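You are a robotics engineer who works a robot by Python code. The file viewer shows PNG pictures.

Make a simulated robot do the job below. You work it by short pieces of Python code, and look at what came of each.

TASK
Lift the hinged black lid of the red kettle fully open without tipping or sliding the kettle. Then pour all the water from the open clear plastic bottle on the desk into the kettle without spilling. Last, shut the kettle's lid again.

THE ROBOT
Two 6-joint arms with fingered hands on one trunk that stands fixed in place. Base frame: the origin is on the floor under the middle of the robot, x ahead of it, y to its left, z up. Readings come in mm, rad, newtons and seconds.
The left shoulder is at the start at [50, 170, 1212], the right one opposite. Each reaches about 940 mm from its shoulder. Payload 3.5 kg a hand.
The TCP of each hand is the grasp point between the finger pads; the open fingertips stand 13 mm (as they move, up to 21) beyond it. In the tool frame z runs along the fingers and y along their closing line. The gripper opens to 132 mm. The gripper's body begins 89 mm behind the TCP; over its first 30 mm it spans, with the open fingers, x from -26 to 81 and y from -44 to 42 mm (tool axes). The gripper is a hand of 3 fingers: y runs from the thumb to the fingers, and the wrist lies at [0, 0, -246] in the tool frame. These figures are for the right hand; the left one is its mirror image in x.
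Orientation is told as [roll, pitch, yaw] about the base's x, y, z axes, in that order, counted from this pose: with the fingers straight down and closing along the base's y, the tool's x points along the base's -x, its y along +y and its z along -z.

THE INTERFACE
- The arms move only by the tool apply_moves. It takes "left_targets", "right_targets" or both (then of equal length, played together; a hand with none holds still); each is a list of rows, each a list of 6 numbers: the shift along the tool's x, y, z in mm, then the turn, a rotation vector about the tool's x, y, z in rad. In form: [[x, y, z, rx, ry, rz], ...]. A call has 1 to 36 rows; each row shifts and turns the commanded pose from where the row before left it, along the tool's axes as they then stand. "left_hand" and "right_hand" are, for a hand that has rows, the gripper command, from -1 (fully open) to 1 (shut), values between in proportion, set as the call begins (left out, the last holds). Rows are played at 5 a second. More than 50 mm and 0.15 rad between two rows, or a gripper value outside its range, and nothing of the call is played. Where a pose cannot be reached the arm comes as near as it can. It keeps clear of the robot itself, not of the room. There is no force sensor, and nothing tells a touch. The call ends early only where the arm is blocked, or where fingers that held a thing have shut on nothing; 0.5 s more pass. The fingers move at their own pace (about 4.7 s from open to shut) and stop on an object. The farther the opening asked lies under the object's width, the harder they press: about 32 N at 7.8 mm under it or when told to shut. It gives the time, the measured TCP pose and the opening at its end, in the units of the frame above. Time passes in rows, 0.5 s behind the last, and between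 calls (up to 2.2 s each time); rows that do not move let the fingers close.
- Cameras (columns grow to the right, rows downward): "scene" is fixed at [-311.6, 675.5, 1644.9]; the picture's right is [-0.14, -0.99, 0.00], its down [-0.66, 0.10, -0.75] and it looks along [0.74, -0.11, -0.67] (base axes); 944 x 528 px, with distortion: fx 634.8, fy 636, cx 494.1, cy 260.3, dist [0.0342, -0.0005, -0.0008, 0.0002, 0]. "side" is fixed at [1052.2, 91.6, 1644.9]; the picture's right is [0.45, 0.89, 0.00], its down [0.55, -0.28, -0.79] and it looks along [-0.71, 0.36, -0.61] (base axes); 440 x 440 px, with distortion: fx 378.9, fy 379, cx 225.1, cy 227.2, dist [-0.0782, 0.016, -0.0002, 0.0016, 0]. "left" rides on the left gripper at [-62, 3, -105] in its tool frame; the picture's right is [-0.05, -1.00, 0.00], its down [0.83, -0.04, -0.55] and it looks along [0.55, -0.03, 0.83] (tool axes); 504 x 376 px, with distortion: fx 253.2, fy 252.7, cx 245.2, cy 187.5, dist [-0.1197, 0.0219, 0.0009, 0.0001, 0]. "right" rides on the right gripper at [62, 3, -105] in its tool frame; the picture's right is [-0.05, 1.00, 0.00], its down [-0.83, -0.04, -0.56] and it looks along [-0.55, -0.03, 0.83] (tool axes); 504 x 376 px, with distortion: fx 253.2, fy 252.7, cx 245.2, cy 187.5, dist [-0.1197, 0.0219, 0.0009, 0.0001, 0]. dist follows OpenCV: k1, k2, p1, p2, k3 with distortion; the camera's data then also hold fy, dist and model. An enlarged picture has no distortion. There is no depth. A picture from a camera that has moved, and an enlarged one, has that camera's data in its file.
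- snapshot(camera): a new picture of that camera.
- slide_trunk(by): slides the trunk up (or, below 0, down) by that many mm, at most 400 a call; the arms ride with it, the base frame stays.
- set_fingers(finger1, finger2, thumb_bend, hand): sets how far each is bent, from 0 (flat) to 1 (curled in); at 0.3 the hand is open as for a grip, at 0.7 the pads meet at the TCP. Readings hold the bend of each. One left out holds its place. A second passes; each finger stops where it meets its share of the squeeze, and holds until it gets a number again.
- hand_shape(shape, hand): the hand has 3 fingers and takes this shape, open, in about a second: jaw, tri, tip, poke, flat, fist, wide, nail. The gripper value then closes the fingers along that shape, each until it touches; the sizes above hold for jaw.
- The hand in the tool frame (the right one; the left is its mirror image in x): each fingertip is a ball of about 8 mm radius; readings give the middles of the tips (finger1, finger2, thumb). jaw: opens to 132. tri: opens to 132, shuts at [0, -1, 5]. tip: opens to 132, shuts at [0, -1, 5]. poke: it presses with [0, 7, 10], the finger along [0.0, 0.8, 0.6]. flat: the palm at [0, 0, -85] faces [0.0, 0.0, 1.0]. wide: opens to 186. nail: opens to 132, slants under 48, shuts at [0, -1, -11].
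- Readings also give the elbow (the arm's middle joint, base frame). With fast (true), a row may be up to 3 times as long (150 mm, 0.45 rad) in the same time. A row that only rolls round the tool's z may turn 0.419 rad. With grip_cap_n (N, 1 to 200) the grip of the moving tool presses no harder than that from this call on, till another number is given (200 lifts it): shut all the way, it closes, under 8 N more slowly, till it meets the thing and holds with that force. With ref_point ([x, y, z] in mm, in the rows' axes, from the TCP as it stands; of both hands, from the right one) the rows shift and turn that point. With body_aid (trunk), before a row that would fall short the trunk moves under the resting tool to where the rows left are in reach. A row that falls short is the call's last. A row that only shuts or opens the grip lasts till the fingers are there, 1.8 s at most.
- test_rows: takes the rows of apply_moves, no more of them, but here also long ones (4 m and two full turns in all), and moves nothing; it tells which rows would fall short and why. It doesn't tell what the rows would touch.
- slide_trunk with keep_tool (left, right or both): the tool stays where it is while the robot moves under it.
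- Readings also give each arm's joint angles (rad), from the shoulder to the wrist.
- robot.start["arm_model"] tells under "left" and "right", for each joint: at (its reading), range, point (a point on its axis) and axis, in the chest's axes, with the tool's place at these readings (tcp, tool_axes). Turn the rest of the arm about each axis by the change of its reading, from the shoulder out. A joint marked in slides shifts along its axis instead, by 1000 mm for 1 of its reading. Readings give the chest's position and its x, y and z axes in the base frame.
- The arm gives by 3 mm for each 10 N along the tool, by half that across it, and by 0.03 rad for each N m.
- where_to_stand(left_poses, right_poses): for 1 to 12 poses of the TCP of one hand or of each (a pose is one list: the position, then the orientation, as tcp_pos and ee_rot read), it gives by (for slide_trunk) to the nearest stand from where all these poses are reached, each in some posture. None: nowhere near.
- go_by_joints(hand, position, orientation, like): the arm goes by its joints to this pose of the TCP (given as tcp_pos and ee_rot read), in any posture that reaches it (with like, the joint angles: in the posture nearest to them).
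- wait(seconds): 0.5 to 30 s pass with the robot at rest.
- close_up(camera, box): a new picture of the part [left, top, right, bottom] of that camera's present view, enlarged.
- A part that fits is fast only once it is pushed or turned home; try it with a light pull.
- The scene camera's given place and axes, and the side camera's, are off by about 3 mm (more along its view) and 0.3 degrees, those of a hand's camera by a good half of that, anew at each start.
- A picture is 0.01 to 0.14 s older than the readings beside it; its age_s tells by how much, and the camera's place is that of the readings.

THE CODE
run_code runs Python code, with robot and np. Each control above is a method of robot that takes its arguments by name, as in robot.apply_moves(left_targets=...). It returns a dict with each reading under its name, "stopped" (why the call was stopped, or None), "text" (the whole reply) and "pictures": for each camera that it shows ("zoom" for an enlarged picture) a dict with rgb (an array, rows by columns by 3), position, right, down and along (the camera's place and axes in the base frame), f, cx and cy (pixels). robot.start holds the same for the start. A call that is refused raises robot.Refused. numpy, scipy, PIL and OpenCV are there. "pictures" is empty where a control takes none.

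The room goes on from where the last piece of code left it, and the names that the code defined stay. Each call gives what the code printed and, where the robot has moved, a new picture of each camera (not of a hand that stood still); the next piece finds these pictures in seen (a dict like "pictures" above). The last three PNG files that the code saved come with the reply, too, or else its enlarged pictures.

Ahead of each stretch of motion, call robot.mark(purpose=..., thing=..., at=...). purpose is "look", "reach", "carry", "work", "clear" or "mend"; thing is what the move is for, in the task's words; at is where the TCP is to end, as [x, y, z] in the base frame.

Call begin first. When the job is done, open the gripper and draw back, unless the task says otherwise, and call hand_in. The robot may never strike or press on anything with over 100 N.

Request:
begin()

```text
The code runs in /workdir/runs/start0.
time: 0.0
left_tcp_pos: [423.9, 519.9, 1206.6]
left_ee_rot: [0.003, -0.002, 0.0]
left_width: 131.5
left_shape: jaw
left_bend: [0.3, 0.3, 0.3]
left_fingertips: [[-12.1, 74.7, 4.5], [11.6, 73.3, 4.5], [0.1, -74.7, 4.3]]
left_joint angles: [0.75, 2.012, 0.0, 0.145, 0.0, -2.011, 0.82]
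left_elbow: [357.8, 454.3, 1408.0]
right_tcp_pos: [574.9, 78.6, 1207.0]
right_ee_rot: [-0.001, -0.001, -0.001]
right_width: 132.0
right_shape: jaw
right_bend: [0.3, 0.3, 0.3]
right_fingertips: [[12.4, 74.3, 4.9], [-11.6, 73.9, 4.5], [-0.5, -74.7, 3.5]]
right_joint angles: [-0.443, 1.965, 0.0, 0.209, 0.0, -1.965, -1.127]
right_elbow: [490.8, 39.2, 1417.4]
trunk travel left (down, up): [-697.0, 13.0]
chest position: [1.1, 1.1, 1213.0]
chest axes: [[1.0, 0.0, 0.0], [0.0, 1.0, -0.0007], [0.0, 0.0007, 1.0]]
at 0 s; pictures: scene, right, left, side
```

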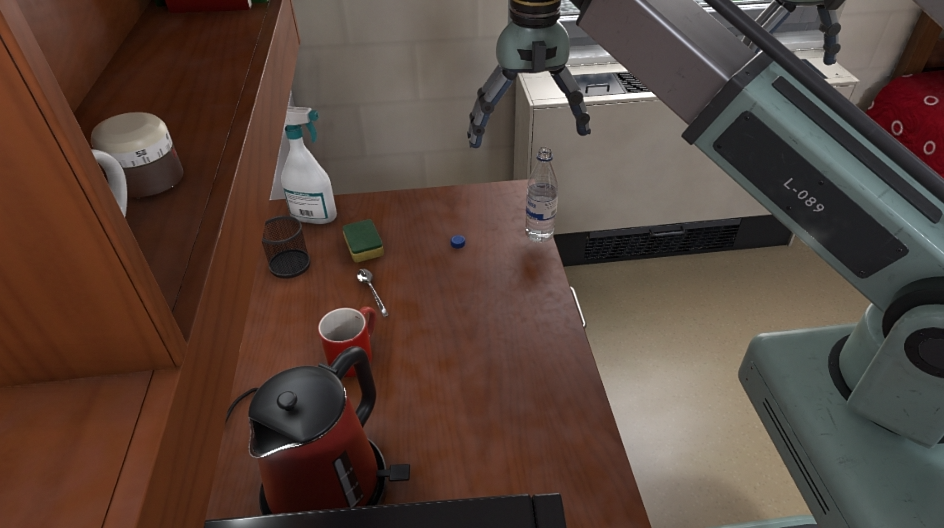

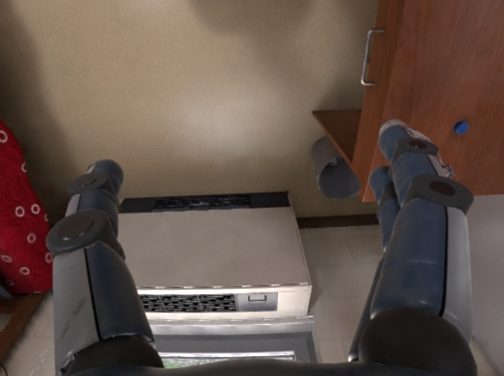

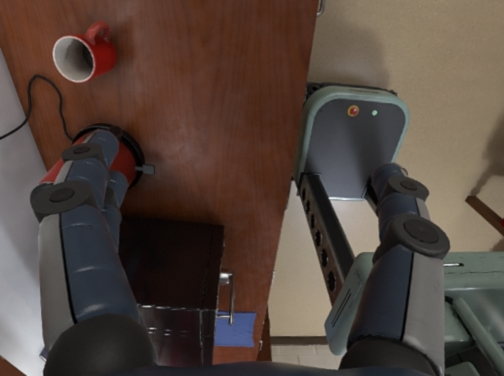

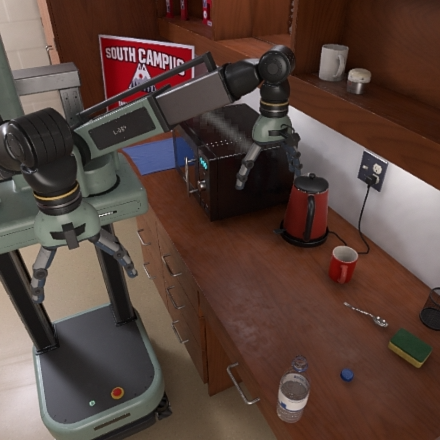

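```python
import json
print(robot.start.keys())
print(robot.start['arm_model'])
for k,p in robot.start['pictures'].items():
    print(k,{a:b for a,b in p.items() if a!='rgb'})
from PIL import Image
def cu(cam,box,name):
    r=robot.close_up(camera=cam,box=box)
    p=r['pictures']['zoom']
    Image.fromarray(p['rgb']).save(name+'.png')
    print(name,p['rgb'].shape,{a:b for a,b in p.items() if a!='rgb'})
    return p
z1=cu('scene',[220,320,440,528],'z1')
z2=cu('side',[260,160,350,255],'z2')
z3=cu('scene',[480,135,600,255],'z3')
```

```text
dict_keys(['stopped', 'text', 'time', 'left_tcp_pos', 'left_ee_rot', 'left_width', 'left_shape', 'left_bend', 'left_fingertips', 'left_joint angles', 'left_elbow', 'right_tcp_pos', 'right_ee_rot', 'right_width', 'right_shape', 'right_bend', 'right_fingertips', 'right_joint angles', 'right_elbow', 'trunk travel left (down, up)', 'chest position', 'chest axes', 'pictures', 'arm_model'])
{'left': {'at': [0.74979, 2.01289, 0.00017, 0.14486, 0.0, -2.0101, 0.821], 'range': [[-1.8675, 1.8675], [0.66323, 2.40855], [0.0, 0.0], [0.0, 0.27925], [-2.86234, 2.86234], [-2.00713, 2.00713], [-3.00197, 3.00197]], 'point': [[50.0, 169.2, -129.2], [50.0, 169.2, 0.8], [248.4, 353.9, 129.3], [357.5, 455.4, 200.0], [357.5, 455.4, 200.0], [423.6, 516.9, 242.8], [423.8, 517.1, 177.8]], 'axis': [[0.0, -0.0007, 1.0], [0.6815, -0.7318, -0.0005], [0.0, 0.0, 0.0], [0.6614, 0.6157, 0.4283], [-0.6614, -0.6157, -0.4283], [0.6815, -0.7318, -0.0005], [-0.0021, -0.0027, 1.0]], 'slides': [False, False, False, True, False, False, False], 'tcp': [424.1, 517.6, -3.6], 'tool_axes': [[-1.0, 0.0, -0.0021], [0.0, 1.0, 0.0027], [0.0021, 0.0027, -1.0]]}, 'right': {'at': [-0.44244, 1.96594, 0.0, 0.20926, 0.0, -1.96576, -1.12818], 'range': [[-1.8675, 1.8675], [0.66323, 2.40855], [0.0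, 0.0], [0.0, 0.27925], [-2.86234, 2.86234], [-2.00713, 2.00713], [-3.00197, 3.00197]], 'point': [[50.0, -170.8, -129.4], [50.0, -170.8, 0.6], [300.2, -52.4, 116.1], [491.5, 38.2, 204.5], [491.5, 38.2, 204.5], [574.9, 77.7, 243.0], [574.9, 77.8, 178.0]], 'axis': [[0.0, 0.0007, -1.0], [0.4282, -0.9037, -0.0006], [0.0, 0.0, 0.0], [0.8341, 0.3949, 0.3852], [0.8341, 0.3949, 0.3852], [0.4282, -0.9037, -0.0006], [0.0001, 0.0007, -1.0]], 'slides': [False, False, False, True, False, False, False], 'tcp': [574.9, 77.9, -3.3], 'tool_axes': [[-1.0, 0.0001, -0.0001], [0.0001, 1.0, 0.0007], [0.0001, 0.0007, -1.0]]}}
scene {'position': array([-311.6,  675.5, 1644.9]), 'right': array([-0.1428, -0.9898,  0.    ]), 'down': array([-0.6599,  0.0952, -0.7453]), 'along': array([ 0.7377, -0.1064, -0.6667]), 'f': 634.8, 'cx': 494.1, 'cy': 260.3, 'fy': 636.0, 'dist': array([ 0.0342, -0.0005, -0.0008,  0.0002,  0.    ]), 'model': 'radial', 'age_s': 0.086}
right {'position': array([ 514.8,   84. , 1312. ]), 'right': array([5.130e-02, 9.986e-01, 1.000e-04]), 'down': array([ 0.8305, -0.0427,  0.5555]), 'along': array([ 0.5547, -0.0284, -0.8316]), 'f': 253.2, 'cx': 245.2, 'cy': 187.5, 'fy': 252.7, 'dist': array([-1.197e-01,  2.190e-02,  9.000e-04,  1.000e-04,  0.000e+00]), 'model': 'radial', 'age_s': 0.076}
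left {'position': array([ 485.9,  521.9, 1312.4]), 'right': array([ 0.0512, -0.9986, -0.0029]), 'down': array([-0.8319, -0.0443,  0.5532]), 'along': array([-0.5526, -0.026 , -0.833 ]), 'f': 253.2, 'cx': 245.2, 'cy': 187.5, 'fy': 252.7, 'dist': array([-1.197e-01,  2.190e-02,  9.000e-04,  1.000e-04,  0.000e+00]), 'model': 'radial', 'age_s': 0.089}
side {'position': array([1052.2,   91.6, 1644.9]), 'right': array([0.4497, 0.8932, 0.    ]), 'down': array([ 0.5475, -0.2757, -0.7901]), 'along': array([-0.7057,  0.3553, -0.6129]), 'f': 378.9, 'cx': 225.1, 'cy': 227.2, 'fy': 379.0, 'dist': array([-0.0782,  0.016 , -0.0002,  0.0016,  0.    ]), 'model': 'radial', 'age_s': 0.089}
z1 (523, 944, 3) {'position': array([-311.6,  675.5, 1644.9]), 'right': array([-0.1428, -0.9898,  0.    ]), 'down': array([-0.6599,  0.0952, -0.7453]), 'along': array([ 0.7377, -0.1064, -0.6667]), 'f': 1607.9, 'cx': 885.0, 'cy': -150.3, 'age_s': 0.086}
z2 (440, 440, 3) {'position': array([1052.2,   91.6, 1644.9]), 'right': array([0.4497, 0.8932, 0.    ]), 'down': array([ 0.5475, -0.2757, -0.7901]), 'along': array([-0.7057,  0.3553, -0.6129]), 'f': 1739.4, 'cx': -149.6, 'cy': 311.2, 'age_s': 0.089}
z3 (523, 944, 3) {'position': array([-311.6,  675.5, 1644.9]), 'right': array([-0.1428, -0.9898,  0.    ]), 'down': array([-0.6599,  0.0952, -0.7453]), 'along': array([ 0.7377, -0.1064, -0.6667]), 'f': 2777.6, 'cx': 271.2, 'cy': 546.0, 'age_s': 0.086}
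at 0 s; pictures: z1.png, z2.png, z3.png
```

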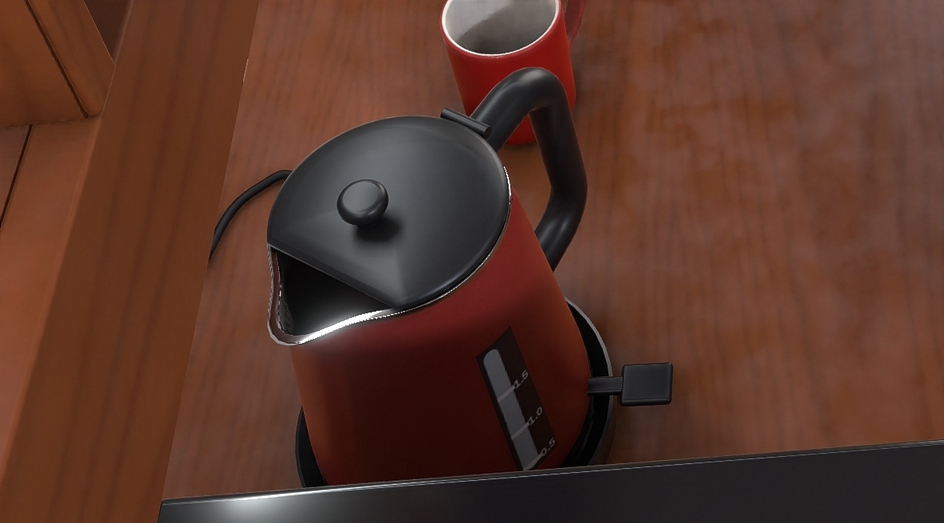

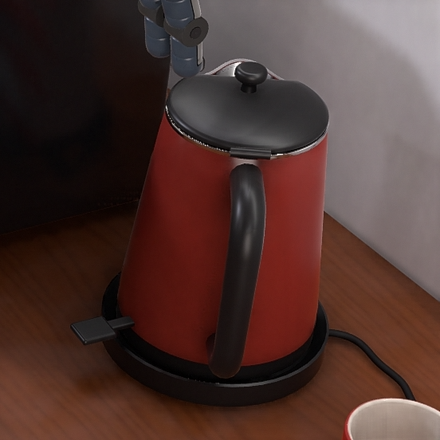

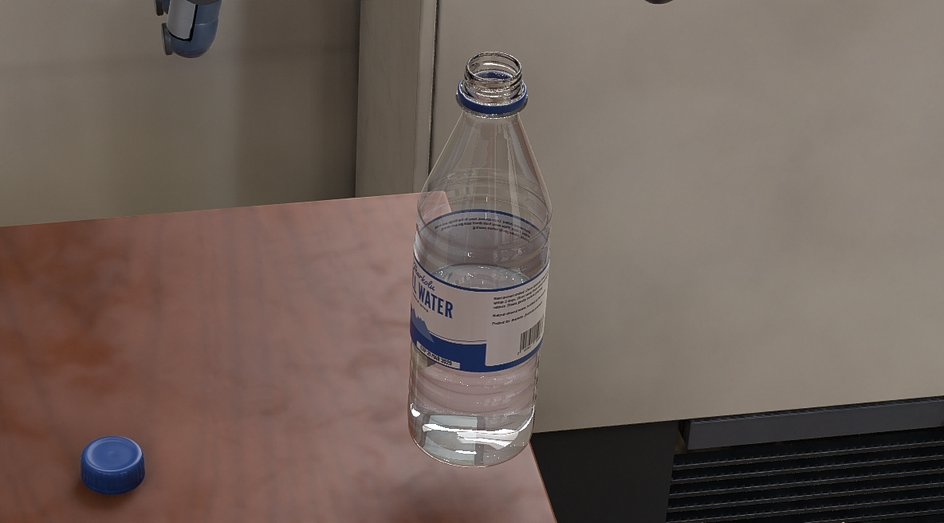

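```python
z4=cu('side',[255,345,335,425],'z4')
z5=cu('scene',[240,345,380,465],'z5')
z6=cu('side',[280,160,345,225],'z6')
```

```text
z4 (440, 440, 3) {'position': array([1052.2,   91.6, 1644.9]), 'right': array([0.4497, 0.8932, 0.    ]), 'down': array([ 0.5475, -0.2757, -0.7901]), 'along': array([-0.7057,  0.3553, -0.6129]), 'f': 1975.0, 'cx': -151.9, 'cy': -618.9, 'age_s': 0.089}
z5 (523, 944, 3) {'position': array([-311.6,  675.5, 1644.9]), 'right': array([-0.1428, -0.9898,  0.    ]), 'down': array([-0.6599,  0.0952, -0.7453]), 'along': array([ 0.7377, -0.1064, -0.6667]), 'f': 2781.5, 'cx': 1274.6, 'cy': -368.9, 'age_s': 0.086}
z6 (440, 440, 3) {'position': array([1052.2,   91.6, 1644.9]), 'right': array([0.4497, 0.8932, 0.    ]), 'down': array([ 0.5475, -0.2757, -0.7901]), 'along': array([-0.7057,  0.3553, -0.6129]), 'f': 2526.2, 'cx': -366.2, 'cy': 453.0, 'age_s': 0.089}
at 0 s; pictures: z4.png, z5.png, z6.png
```

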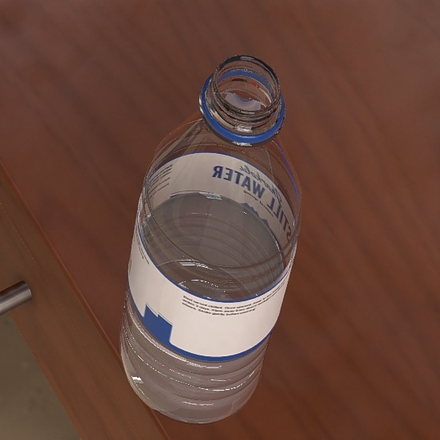

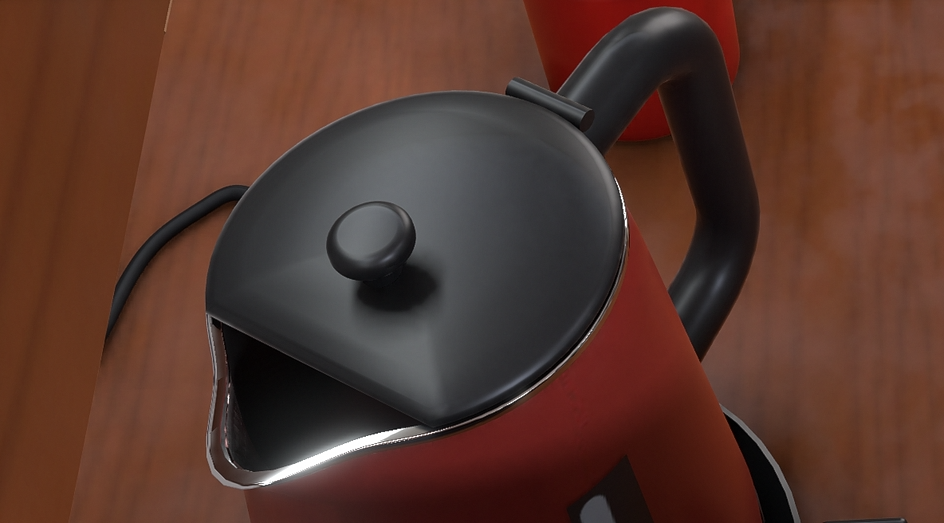

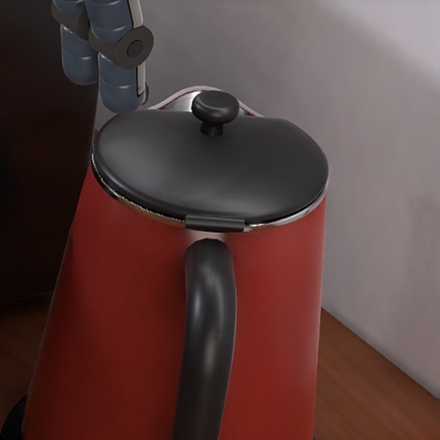

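```python
import cv2
from scipy.spatial.transform import Rotation as Rot
np.set_printoptions(precision=3,suppress=True,linewidth=150)
def ray(p,uv):
    u,v=uv
    if 'dist' in p:
        K=np.array([[p['f'],0,p['cx']],[0,p.get('fy',p['f']),p['cy']],[0,0,1]])
        x,y=cv2.undistortPoints(np.array([[[u,v]]],float),K,np.array(p['dist']))[0,0]
    else:
        x=(u-p['cx'])/p['f'];y=(v-p['cy'])/p['f']
    d=x*np.array(p['right'])+y*np.array(p['down'])+np.array(p['along'])
    return np.array(p['position'],float),d/np.linalg.norm(d)
def proj(p,X):
    X=np.atleast_2d(X)-np.array(p['position'])
    x=X@p['right']/(X@p['along']);y=X@p['down']/(X@p['along'])
    if 'dist' in p:
        k1,k2,p1,p2,k3=p['dist'];r2=x*x+y*y;s=1+k1*r2+k2*r2**2+k3*r2**3
        x,y=x*s+2*p1*x*y+p2*(r2+2*x*x),y*s+p1*(r2+2*y*y)+2*p2*x*y
    return np.c_[p['f']*x+p['cx'],p.get('fy',p['f'])*y+p['cy']]
def tri(*obs):
    A=np.zeros((3,3));b=np.zeros(3);rs=[ray(p,uv) for p,uv in obs]
    for o,d in rs:
        M=np.eye(3)-np.outer(d,d);A+=M;b+=M@o
    X=np.linalg.solve(A,b)
    return X,[round(float(np.linalg.norm(np.cross(X-o,d))),1) for o,d in rs]
def onz(p,uv,z):
    o,d=ray(p,uv);return o+d*(z-o[2])/d[2]
S0=robot.start['pictures']
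print('knob top',tri((z5,(371,232)),(z6,(215,101))))
print('knob mid',tri((z5,(371,241)),(z6,(215,107))))
print('hinge A(+y)',tri((z5,(511,87)),(z6,(244,225))))
print('hinge B',tri((z5,(588,120)),(z6,(185,221))))
print('spout',tri((z5,(226,482)),(z6,(200,87))))
print('lid corner +y',tri((z5,(208,312)),(z6,(285,120))))
print('lid corner -y',tri((z5,(436,428)),(z6,(122,110))))
print('bottle mouth',tri((z3,(493,66)),(z4,(247,82))))
print('cap',tri((z3,(112,455)),(S0['side'],(347,373))))
print('switch',tri((z1,(647,383)),(z2,(92,329))))
print('mug',tri((S0['scene'],(342,325)),(S0['side'],(345,254)),(S0['left'],(73,58))))
print('spoon',tri((S0['scene'],(365,276)),(S0['side'],(381,322))))
```

```text
knob top (array([ 185.542,  857.703, 1002.845]), [0.7, 0.7])
knob mid (array([185.36, 858.49, 999.07]), [0.7, 0.7])
hinge A(+y) (array([254.305, 828.023, 976.626]), [0.8, 0.8])
hinge B (array([238.322, 804.422, 976.53 ]), [0.7, 0.7])
spout (array([129.878, 896.   , 973.422]), [1.6, 1.6])
lid corner +y (array([183.823, 907.976, 977.628]), [0.5, 0.5])
lid corner -y (array([136.299, 840.403, 977.065]), [1.6, 1.6])
bottle mouth (array([736.399, 422.275, 973.333]), [1.5, 1.5])
cap (array([727.908, 602.645, 773.96 ]), [1.5, 1.5])
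switch (array([186.092, 740.456, 801.306]), [1.3, 1.3])
mug (array([436.455, 822.168, 855.966]), [2.1, 1.1, 2.4])
spoon (array([645.751, 799.101, 770.73 ]), [0.2, 0.2])
at 0 s; pictures: none, as the robot has not moved
```

```python
z7=cu('side',[220,0,440,220],'z7')
z8=cu('side',[140,70,330,260],'z8')
z9=cu('scene',[0,0,472,528],'z9')
```

```text
z7 (440, 440, 3) {'position': array([1052.2,   91.6, 1644.9]), 'right': array([0.45 , 0.893, 0.   ]), 'down': array([ 0.547, -0.276, -0.79 ]), 'along': array([-0.706,  0.355, -0.613]), 'f': 721.0, 'cx': 11.0, 'cy': 453.5, 'age_s': 0.089}
z8 (440, 440, 3) {'position': array([1052.2,   91.6, 1644.9]), 'right': array([0.45 , 0.893, 0.   ]), 'down': array([ 0.547, -0.276, -0.79 ]), 'along': array([-0.706,  0.355, -0.613]), 'f': 861.8, 'cx': 197.3, 'cy': 364.3, 'age_s': 0.089}
z9 (523, 944, 3) {'position': array([-311.6,  675.5, 1644.9]), 'right': array([-0.143, -0.99 ,  0.   ]), 'down': array([-0.66 ,  0.095, -0.745]), 'along': array([ 0.738, -0.106, -0.667]), 'f': 633.7, 'cx': 486.1, 'cy': 257.5, 'age_s': 0.086}
at 0 s; pictures: z7.png, z8.png, z9.png
```

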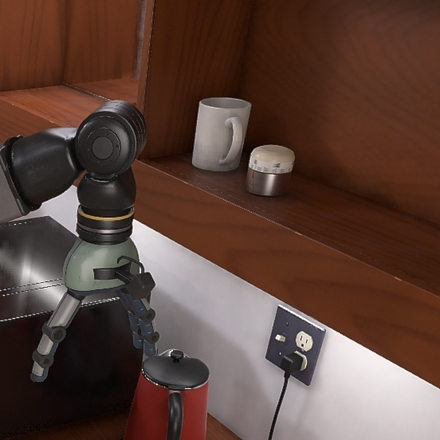

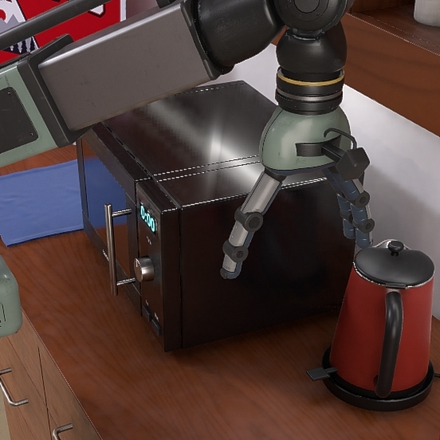

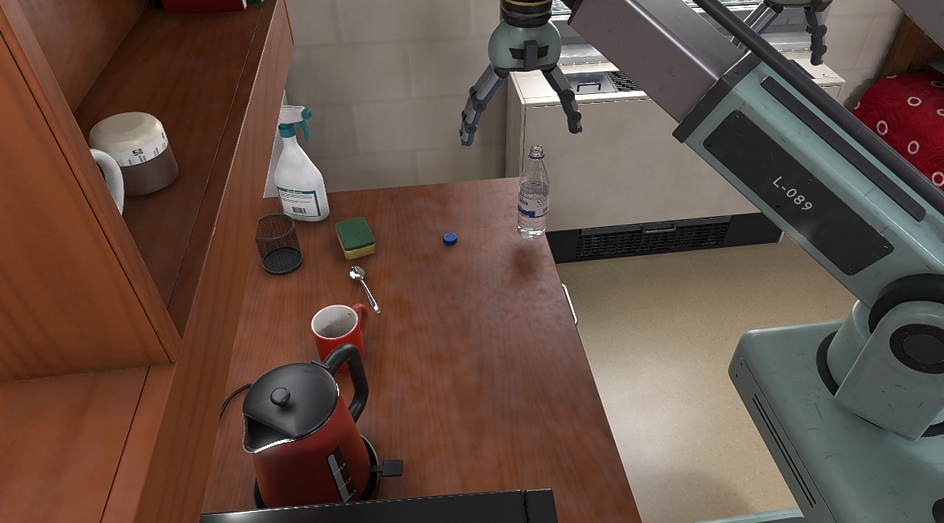

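```python
def plane(p,a,b):
    o,d1=ray(p,a);_,d2=ray(p,b);n=np.cross(d1,d2);n/=np.linalg.norm(n);return n,n@o
def line(pl1,pl2,xs=(0,200,400,700)):
    out=[]
    for x in xs:
        A=np.array([pl1[0],pl2[0],[1,0,0]]);out.append(np.linalg.solve(A,[pl1[1],pl2[1],x]))
    return np.array(out)
print('fascia top\n',line(plane(z7,(140,162),(440,290)),plane(z9,(277,0),(130,523))))
print('fascia bot\n',line(plane(z7,(137,220),(440,388)),plane(z9,(294,45),(202,513))))
print('divider foot',tri((z7,(140,158)),(z9,(174,363))))
print('timer',tri((z7,(271,154)),(z9,(127,131))))
print('mw top edge\n')
pl1=plane(z8,(180,208),(325,178));pl2=plane(z9,(202,514),(552,489))
for y in (500,600,700,800,900):
    print(np.linalg.solve(np.array([pl1[0],pl2[0],[0,1,0]]),[pl1[1],pl2[1],y]))
print('mw corner',tri((z8,(163,211)),(z9,(552,489))))
for uv in [(527,181),(556,245),(651,527),(335,195)]: print('desk',onz(S0['scene'],uv,762))
for uv in [(275,438),(150,213),(440,283),(330,205),(211,222)]: print('desk side',onz(S0['side'],uv,762))
print('desk edge\n',line(plane(S0['scene'],(556,245),(651,527)),plane(S0['side'],(275,438),(150,213))))
```

```text
fascia top
 [[   0.     854.281 1287.363]
 [ 200.     852.186 1291.321]
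 [ 400.     850.09  1295.279]
 [ 700.     846.946 1301.217]]
fascia bot
 [[   0.     850.794 1193.624]
 [ 200.     850.62  1193.951]
 [ 400.     850.445 1194.278]
 [ 700.     850.184 1194.769]]
divider foot (array([   7.918,  859.491, 1287.296]), [4.4, 4.4])
timer (array([ 238.645,  927.51 , 1344.719]), [0.3, 0.3])
mw top edge

[  -4.43   500.    1037.942]
[   1.926  600.    1038.769]
[   8.283  700.    1039.595]
[  14.639  800.    1040.422]
[  20.995  900.    1041.249]
mw corner (array([  -0.57 ,  563.647, 1039.345]), [0.8, 0.8])
desk [938.463 414.703 762.   ]
desk [694.948 396.304 762.   ]
desk [ 75.017 395.781 762.   ]
desk [945.934 871.861 762.   ]
desk side [775.823 355.712 762.   ]
desk side [-182.835  376.057  762.   ]
desk side [ 615.792 1095.294  762.   ]
desk side [  96.909 1058.106  762.   ]
desk side [-18.256 569.427 762.   ]
desk edge
 [[  0.    383.471 723.388]
 [200.    381.343 716.149]
 [400.    379.216 708.91 ]
 [700.    376.025 698.053]]
at 0 s; pictures: none, as the robot has not moved
```

```python
from scipy.optimize import least_squares
def circ(c,r,n=90,e1=np.array([1,0,0.]),e2=np.array([0,1,0.])):
    t=np.linspace(0,2*np.pi,n);return np.array(c)+r*(np.outer(np.cos(t),e1)+np.outer(np.sin(t),e2))
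def draw(p,curves,name,scale=1,pts=(),crop=None):
    im=np.ascontiguousarray(p['rgb']).copy()
    if scale!=1: im=cv2.resize(im,None,fx=scale,fy=scale,interpolation=cv2.INTER_CUBIC)
    for c in curves:
        uv=(proj(p,c)+.5)*scale-.5
        cv2.polylines(im,[np.round(uv*16).astype(np.int32)],False,(0,255,0),1,cv2.LINE_AA,4)
    for X in pts:
        uv=(proj(p,X)[0]+.5)*scale-.5
        cv2.circle(im,tuple(int(v) for v in np.round(uv*16)),40,(255,255,0),-1,cv2.LINE_AA,4)
    if crop is not None: im=im[int(crop[1]*scale):int(crop[3]*scale),int(crop[0]*scale):int(crop[2]*scale)]
    if name: Image.fromarray(im).save(name+'.png')
    return im
za=cu('side',[295,165,330,200],'za')
zb=cu('scene',[262,378,312,422],'zb')
zc=cu('side',[240,40,320,200],'zc')
for n,p in (('za',za),('zc',zc)):
    im=cv2.resize(p['rgb'],None,fx=2.2,fy=2.2,interpolation=cv2.INTER_CUBIC)
    im=(255*(im/255.)**0.6).astype(np.uint8)
    Image.fromarray(im).save(n+'.png')
Image.fromarray((255*(zb['rgb']/255.)**0.6).astype(np.uint8)).save('zb.png')
```

```text
za (440, 440, 3) {'position': array([1052.2,   91.6, 1644.9]), 'right': array([0.45 , 0.893, 0.   ]), 'down': array([ 0.547, -0.276, -0.79 ]), 'along': array([-0.706,  0.355, -0.613]), 'f': 4692.4, 'cx': -867.1, 'cy': 776.1, 'age_s': 0.089}
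zb (523, 944, 3) {'position': array([-311.6,  675.5, 1644.9]), 'right': array([-0.143, -0.99 ,  0.   ]), 'down': array([-0.66 ,  0.095, -0.745]), 'along': array([ 0.738, -0.106, -0.667]), 'f': 7586.3, 'cx': 2935.1, 'cy': -1398.1, 'age_s': 0.086}
zc (440, 440, 3) {'position': array([1052.2,   91.6, 1644.9]), 'right': array([0.45 , 0.893, 0.   ]), 'down': array([ 0.547, -0.276, -0.79 ]), 'along': array([-0.706,  0.355, -0.613]), 'f': 1015.3, 'cx': 70.0, 'cy': 512.9, 'age_s': 0.089}
at 0 s; pictures: za.png, zc.png, zb.png
```

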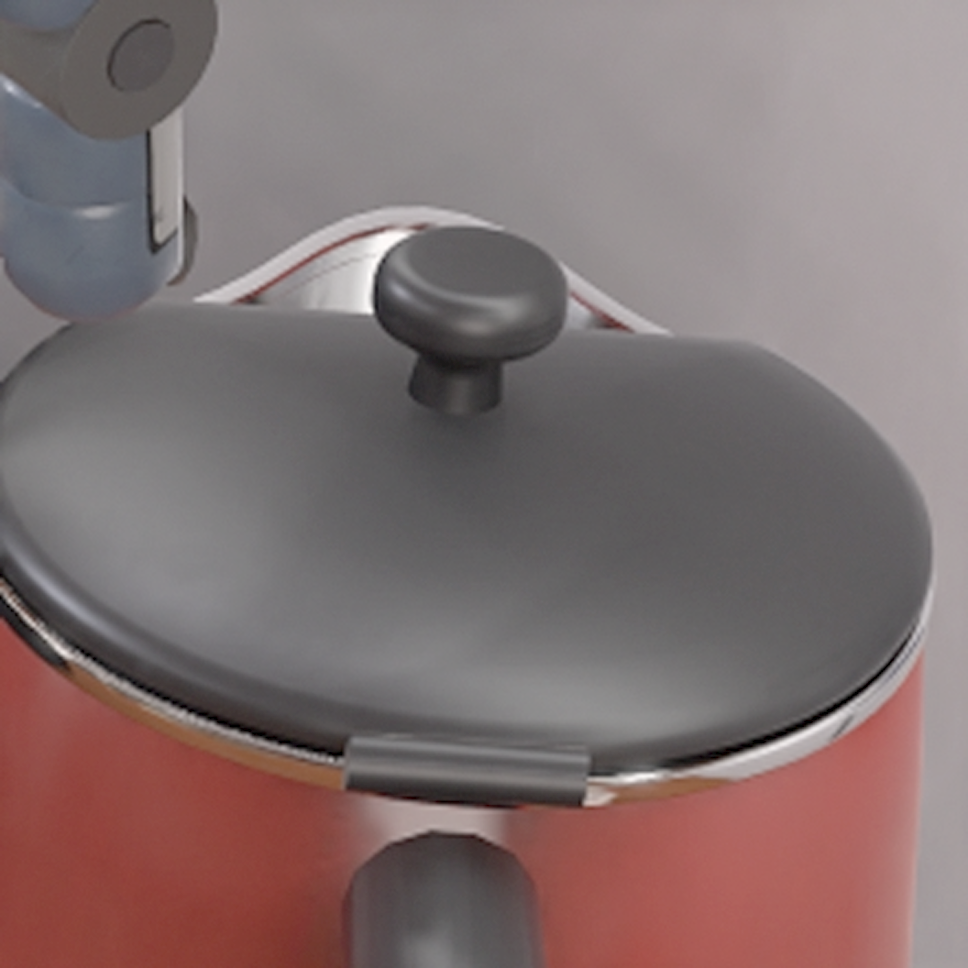

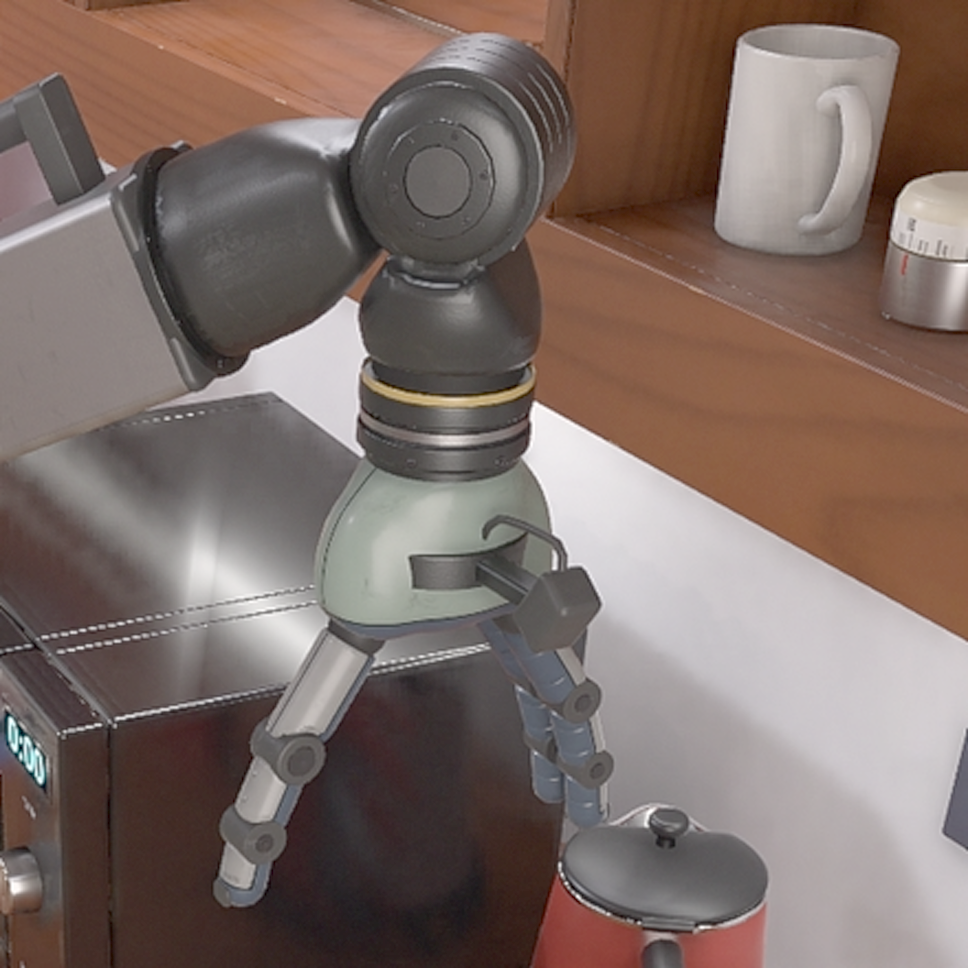

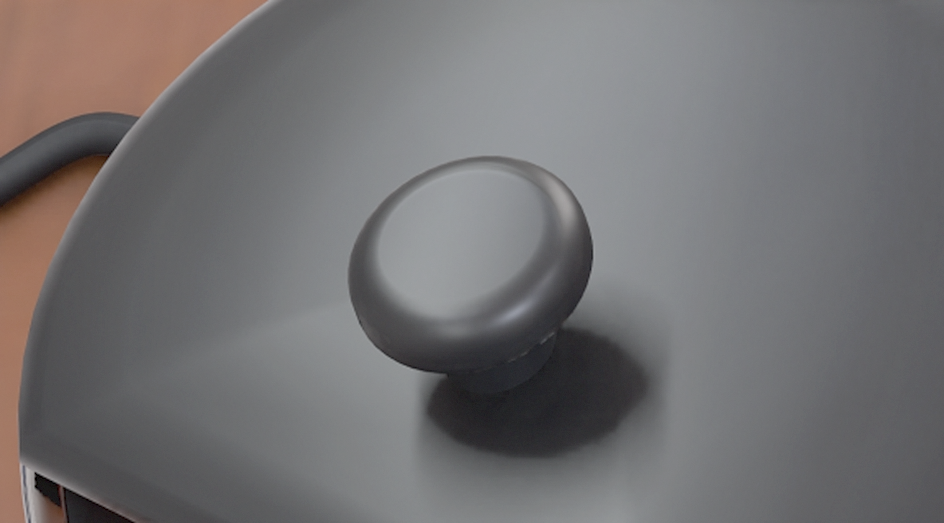

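```python
s=lambda u,v:((u+.5)/2.2-.5,(v+.5)/2.2-.5)
K,e=tri((za,s(471,295)),(zb,(471,264)));print('knob centre',K,e)
print('knob top',tri((za,s(474,262)),(zb,(462,240))))
print('stem base',tri((za,s(456,393)),(zb,(500,342))))
hA,e=tri((za,s(587,777)),(z5,(511,87)));hB,e2=tri((za,s(346,762)),(z5,(588,120)));print(hA,hB,e,e2)
print('handle top', tri((z6,(211,262)),(z5,(665,30))))
# rim fit (outer edge of steel rim)
obs=[(z5,(629,225)),(z5,(622,275)),(z5,(596,330)),(z5,(552,378)),(z5,(500,412)),(z5,(460,427)),
     (za,s(20,622)),(za,s(120,707)),(za,s(250,766)),(za,s(700,792)),(za,s(830,742)),(za,s(910,670))]
def res(x):
    return [np.linalg.norm(onz(p,uv,x[2])[:2]-x[:2])-x[3] for p,uv in obs]
r=least_squares(res,[196,850,972,58]);print('rim',r.x,r.fun)
rim=r.x
B=tri((z3,(493,66)),(z4,(247,82)))[0]
cs=[circ([B[0],B[1],z],rr) for z,rr in [(B[2],13),(B[2]-18,16),(890,32),(870,32),(820,32),(770,32)]]
draw(z3,cs,'o1');draw(z4,cs,'o2',2)
cs=[circ(rim[:3],rim[3]),circ(K,12),np.array([hA,hB])]
a_=draw(z5,cs,None);b_=draw(z6,cs,None,523/440)
Image.fromarray(np.hstack([a_,b_])).save('o3.png')
```

```text
knob centre [185.657 858.594 999.007] [0.6, 0.6]
knob top (array([ 185.328,  858.508, 1003.532]), [0.6, 0.6])
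stem base (array([185.887, 858.572, 985.153]), [0.6, 0.6])
[254.37  828.045 976.555] [238.474 804.444 976.33 ] [0.8, 0.8] [0.7, 0.7]
handle top (array([274.398, 786.827, 976.548]), [4.5, 4.5])
rim [197.753 850.602 969.451  57.665] [ 0.233 -0.385 -0.2    0.061  0.236 -0.153 -0.011  0.14   0.272 -0.236 -0.307  0.35 ]
at 0 s; pictures: o1.png, o2.png, o3.png
```

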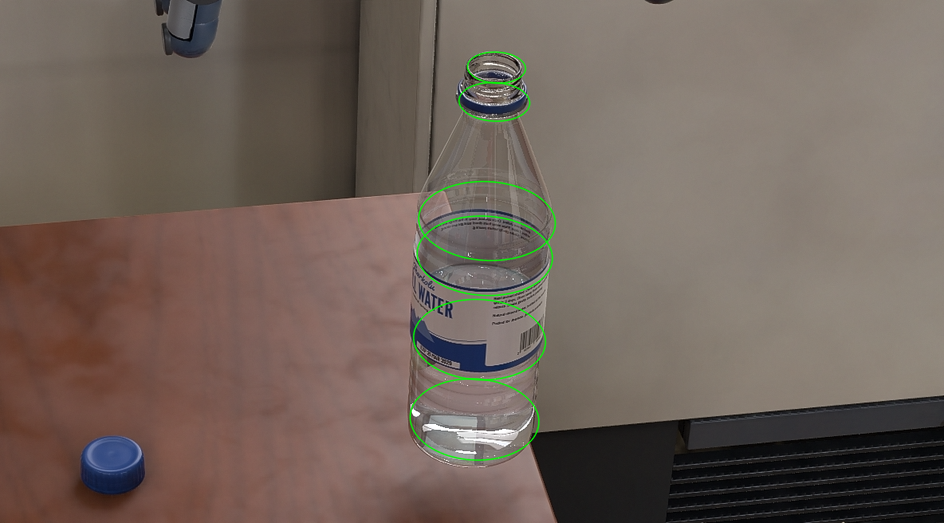

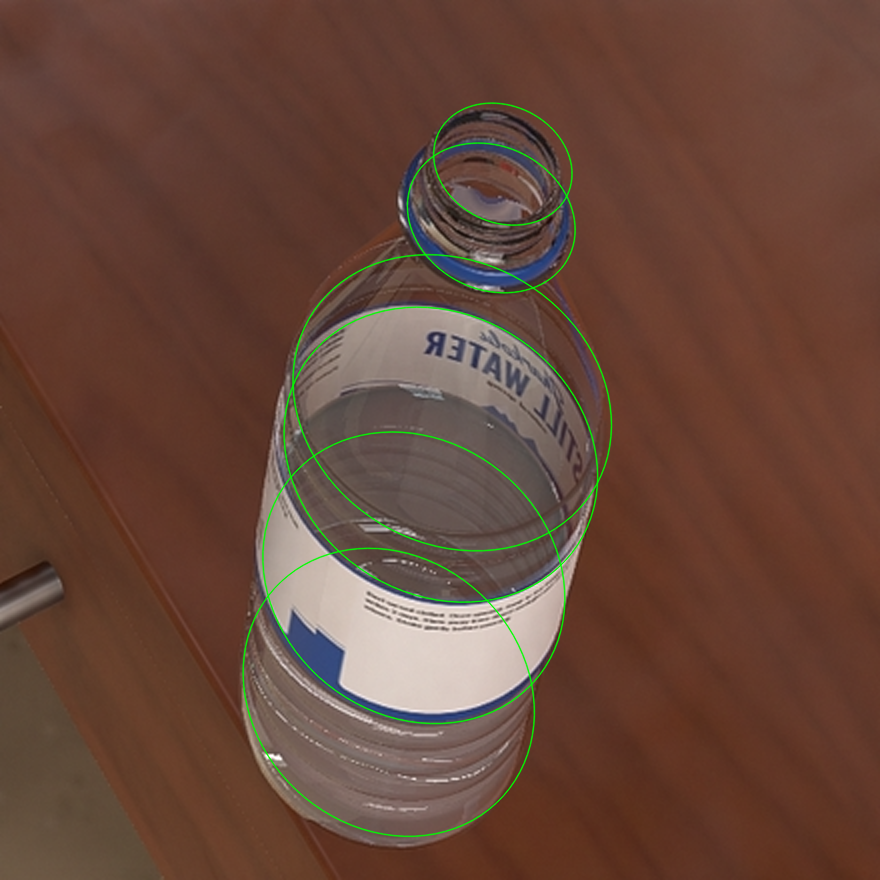

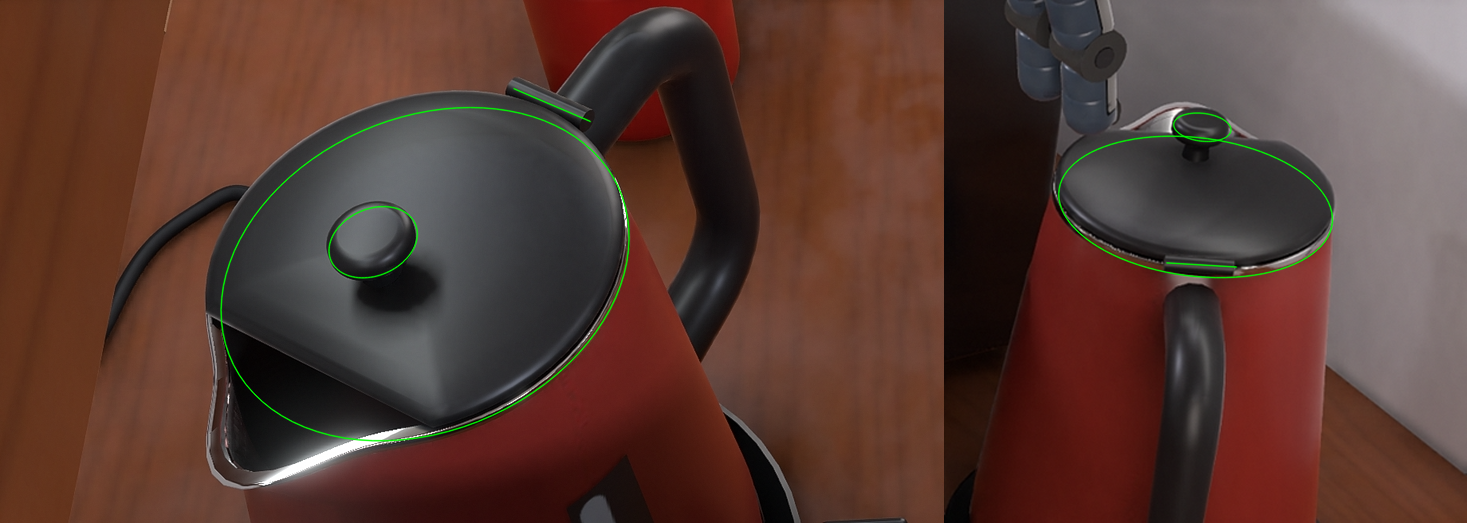

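```python
R0=np.diag([-1.,1,-1]);Z=np.array([0,0,1.])
def toR(rpy): return Rot.from_euler('xyz',rpy).as_matrix()@R0
def toRPY(R): return Rot.from_matrix(R@R0.T).as_euler('xyz')
def rv(ax,ang): 
    ax=np.array(ax,float);return Rot.from_rotvec(ax/np.linalg.norm(ax)*ang).as_matrix()
nrm=lambda v:np.array(v,float)/np.linalg.norm(v)
rad=np.radians
AM=robot.start['arm_model']['left']
chest=np.array(robot.start['chest position'])
def fk(q,ch=None):
    ch=chest if ch is None else ch
    R=np.eye(3);t=np.zeros(3)
    for i in range(7):
        d=q[i]-AM['at'][i];ax=np.array(AM['axis'][i]);p=np.array(AM['point'][i])
        if i==2: continue
        if AM['slides'][i]: t=t+R@(ax*1000*d)
        else:
            Ri=rv(ax,d);t=t+R@(p-Ri@p);R=R@Ri
    return R@np.array(AM['tcp'])+t+ch,R@np.array(AM['tool_axes']).T
idx=[0,1,3,4,5,6]
def ik(p,R,q0,ch=None):
    def f(x):
        q=np.zeros(7);q[idx]=x;pp,RR=fk(q,ch)
        return np.r_[(pp-p)/300,Rot.from_matrix(RR@R.T).as_rotvec()]
    r=least_squares(f,np.array(q0)[idx]);q=np.zeros(7);q[idx]=r.x;return q
rng=np.array(AM['range'])
def margin(q): 
    m=np.minimum(q-rng[:,0],rng[:,1]-q)[idx];return m
H=(hA+hB)/2
u=nrm(np.r_[(K-H)[:2],0]);a=np.cross(u,Z)   # u hinge->spout, a hinge axis (away from robot)
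print(H,u,a,np.degrees(np.arctan2(a[1],a[0])),(K-H)@u,(K-H)[2], nrm(hA-hB))
# sign check: opening lifts u
print(rv(a,rad(90))@u)
def frame(z,x):
    z=nrm(z);x=nrm(x-z*(x@z));return np.c_[x,np.cross(z,x),z]
def knobR(phi,t):
    z=-(Z*np.cos(phi)+t*np.sin(phi));return frame(z,t)
def boxd(P,lo,hi):
    d=np.maximum(np.maximum(np.array(lo)-P,P-np.array(hi)),0);return np.linalg.norm(d,axis=-1)
def segd(P,A,B):
    t=np.clip((P-A)@(B-A)/((B-A)@(B-A)),0,1);return np.linalg.norm(P-A-np.outer(t,B-A),axis=1)
def spheres(p,R,w=30,ch=None):
    ch=chest if ch is None else ch
    L=[([0,0,-246],52),([0,0,-200],34),([0,0,-170],32),([0,0,-140],34),([0,16,-112],29),([0,-16,-112],29),([-66,3,-111],19),([-45,3,-118],16)]
    h=w/2+8
    for x,sg in((12,1),(-12,1),(0,-1)):
        for zz,yy,rr in((5,h,8),(-20,h+2,11),(-50,max(h-8,36),13),(-80,32,12)):
            L.append(([x,sg*yy,zz],rr))
    P=np.array([p+R@np.array(c,float) for c,_ in L]);r=np.array([x for _,x in L],float)
    W=P[0];Sh=ch+np.array([50,169,0]);d=nrm(Sh-W)
    P=np.vstack([P]+[W+d*k for k in(50,100,150,200,250,300)]);r=np.r_[r,42,55,55,60,65,65]
    return P,r
KC=np.array([197.3,850.7,970.])
def clear(P,r):
    o={}
    o['hutch']=(boxd(P,[-900,850,1193],[1000,1200,2000])-r).min()
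    o['mw']=(boxd(P,[-500,530,760],[15,950,1041])-r).min()
    o['desk']=(boxd(P,[-900,385,0],[950,1200,762])-r).min()
    h0=H+[0,0,-20];h1=H-u*45+[0,0,-22];h2=H-u*55+[0,0,-130]
    o['handle']=(np.minimum(segd(P,h0,h1),segd(P,h1,h2))-13-r).min()
    o['mug']=(segd(P,np.array([436,822,770.]),np.array([436,822,830.]))-55-r).min()
    return {k:int(v) for k,v in o.items()}
q0=np.array(robot.start['left_joint angles'])
print(fk(q0))
for dz in (0,-100,-200):
  print('trunk',dz);ch=chest+[0,0,dz]
  Rk=knobR(rad(25),-a);q=q0.copy()
  for th in range(0,121,20):
    Q=rv(a,rad(th));p=H+Q@(K-H);R=Q@Rk;q=ik(p,R,q,ch)
    print(th,p,q,round(margin(q).min(),3),clear(*spheres(p,R,24,ch)))
```

```text
[246.422 816.245 976.442] [-0.82   0.572  0.   ] [ 0.572  0.82  -0.   ] 55.125525655488076 74.06654341485782 22.56465512598129 [0.559 0.829 0.008]
[-0.  0.  1.]
(array([ 425.054,  518.711, 1209.004]), array([[-1.   ,  0.001,  0.001],
       [ 0.001,  1.   ,  0.001],
       [-0.001,  0.001, -1.   ]]))
trunk 0
0 [185.657 858.594 999.007] [ 1.447  1.584  0.     0.188  0.213 -1.201  1.047] 0.092 {'hutch': 24, 'mw': 109, 'desk': 219, 'handle': 45, 'mug': 223}
20 [ 195.653  851.628 1022.978] [ 1.309  1.603  0.     0.152 -0.168 -1.077  1.185] 0.127 {'hutch': 30, 'mw': 136, 'desk': 241, 'handle': 50, 'mug': 227}
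40 [ 211.773  840.393 1041.337] [ 1.16   1.567  0.     0.128 -0.613 -1.011  1.394] 0.128 {'hutch': 49, 'mw': 166, 'desk': 255, 'handle': 53, 'mug': 225}
60 [ 232.071  826.246 1051.868] [ 1.024  1.477  0.     0.121 -1.077 -1.035  1.629] 0.121 {'hutch': 83, 'mw': 190, 'desk': 262, 'handle': 55, 'mug': 208}
80 [ 254.101  810.893 1053.302] [ 0.924  1.348  0.     0.132 -1.496 -1.144  1.819] 0.132 {'hutch': 106, 'mw': 203, 'desk': 250, 'handle': 49, 'mug': 186}
100 [ 275.204  796.185 1045.465] [ 0.877  1.204  0.     0.158 -1.855 -1.302  1.93 ] 0.121 {'hutch': 127, 'mw': 202, 'desk': 192, 'handle': 33, 'mug': 146}
120 [ 292.836  783.896 1029.304] [ 0.886  1.068  0.     0.195 -2.182 -1.472  1.967] 0.084 {'hutch': 150, 'mw': 191, 'desk': 103, 'handle': 18, 'mug': 97}
trunk -100
0 [185.657 858.594 999.007] [ 1.447  1.747  0.     0.197  0.203 -1.36   1.082] 0.082 {'hutch': 24, 'mw': 91, 'desk': 219, 'handle': 45, 'mug': 223}
20 [ 195.653  851.628 1022.978] [ 1.309  1.775  0.     0.164 -0.156 -1.246  1.155] 0.115 {'hutch': 30, 'mw': 125, 'desk': 241, 'handle': 50, 'mug': 227}
40 [ 211.773  840.393 1041.337] [ 1.16   1.748  0.     0.137 -0.561 -1.162  1.281] 0.137 {'hutch': 49, 'mw': 152, 'desk': 255, 'handle': 53, 'mug': 225}
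60 [ 232.071  826.246 1051.868] [ 1.024  1.662  0.     0.121 -0.992 -1.13   1.449] 0.121 {'hutch': 83, 'mw': 174, 'desk': 262, 'handle': 55, 'mug': 208}
80 [ 254.101  810.893 1053.302] [ 0.925  1.53   0.     0.118 -1.416 -1.165  1.621] 0.118 {'hutch': 106, 'mw': 188, 'desk': 250, 'handle': 49, 'mug': 186}
100 [ 275.204  796.185 1045.465] [ 0.877  1.374  0.     0.13  -1.805 -1.258  1.758] 0.13 {'hutch': 127, 'mw': 193, 'desk': 192, 'handle': 33, 'mug': 146}
120 [ 292.836  783.896 1029.304] [ 0.886  1.221  0.     0.154 -2.164 -1.385  1.839] 0.126 {'hutch': 150, 'mw': 190, 'desk': 103, 'handle': 18, 'mug': 97}
trunk -200
0 [185.657 858.594 999.007] [ 1.447  1.901  0.     0.222  0.199 -1.511  1.113] 0.057 {'hutch': 24, 'mw': 54, 'desk': 219, 'handle': 45, 'mug': 223}
20 [ 195.653  851.628 1022.978] [ 1.309  1.936  0.     0.192 -0.15  -1.405  1.13 ] 0.087 {'hutch': 30, 'mw': 94, 'desk': 241, 'handle': 50, 'mug': 227}
40 [ 211.773  840.393 1041.337] [ 1.16   1.918  0.     0.163 -0.53  -1.307  1.188] 0.116 {'hutch': 49, 'mw': 130, 'desk': 255, 'handle': 53, 'mug': 225}
60 [ 232.071  826.246 1051.868] [ 1.024  1.841  0.     0.139 -0.932 -1.233  1.29 ] 0.139 {'hutch': 83, 'mw': 159, 'desk': 255, 'handle': 55, 'mug': 208}
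80 [ 254.101  810.893 1053.302] [ 0.925  1.715  0.     0.124 -1.341 -1.2    1.425] 0.124 {'hutch': 106, 'mw': 181, 'desk': 222, 'handle': 49, 'mug': 186}
100 [ 275.204  796.185 1045.465] [ 0.877  1.557  0.     0.12  -1.744 -1.221  1.569] 0.12 {'hutch': 127, 'mw': 193, 'desk': 182, 'handle': 33, 'mug': 146}
120 [ 292.836  783.896 1029.304] [ 0.886  1.394  0.     0.128 -2.129 -1.291  1.691] 0.128 {'hutch': 150, 'mw': 190, 'desk': 103, 'handle': 18, 'mug': 97}
at 0 s; pictures: none, as the robot has not moved
```

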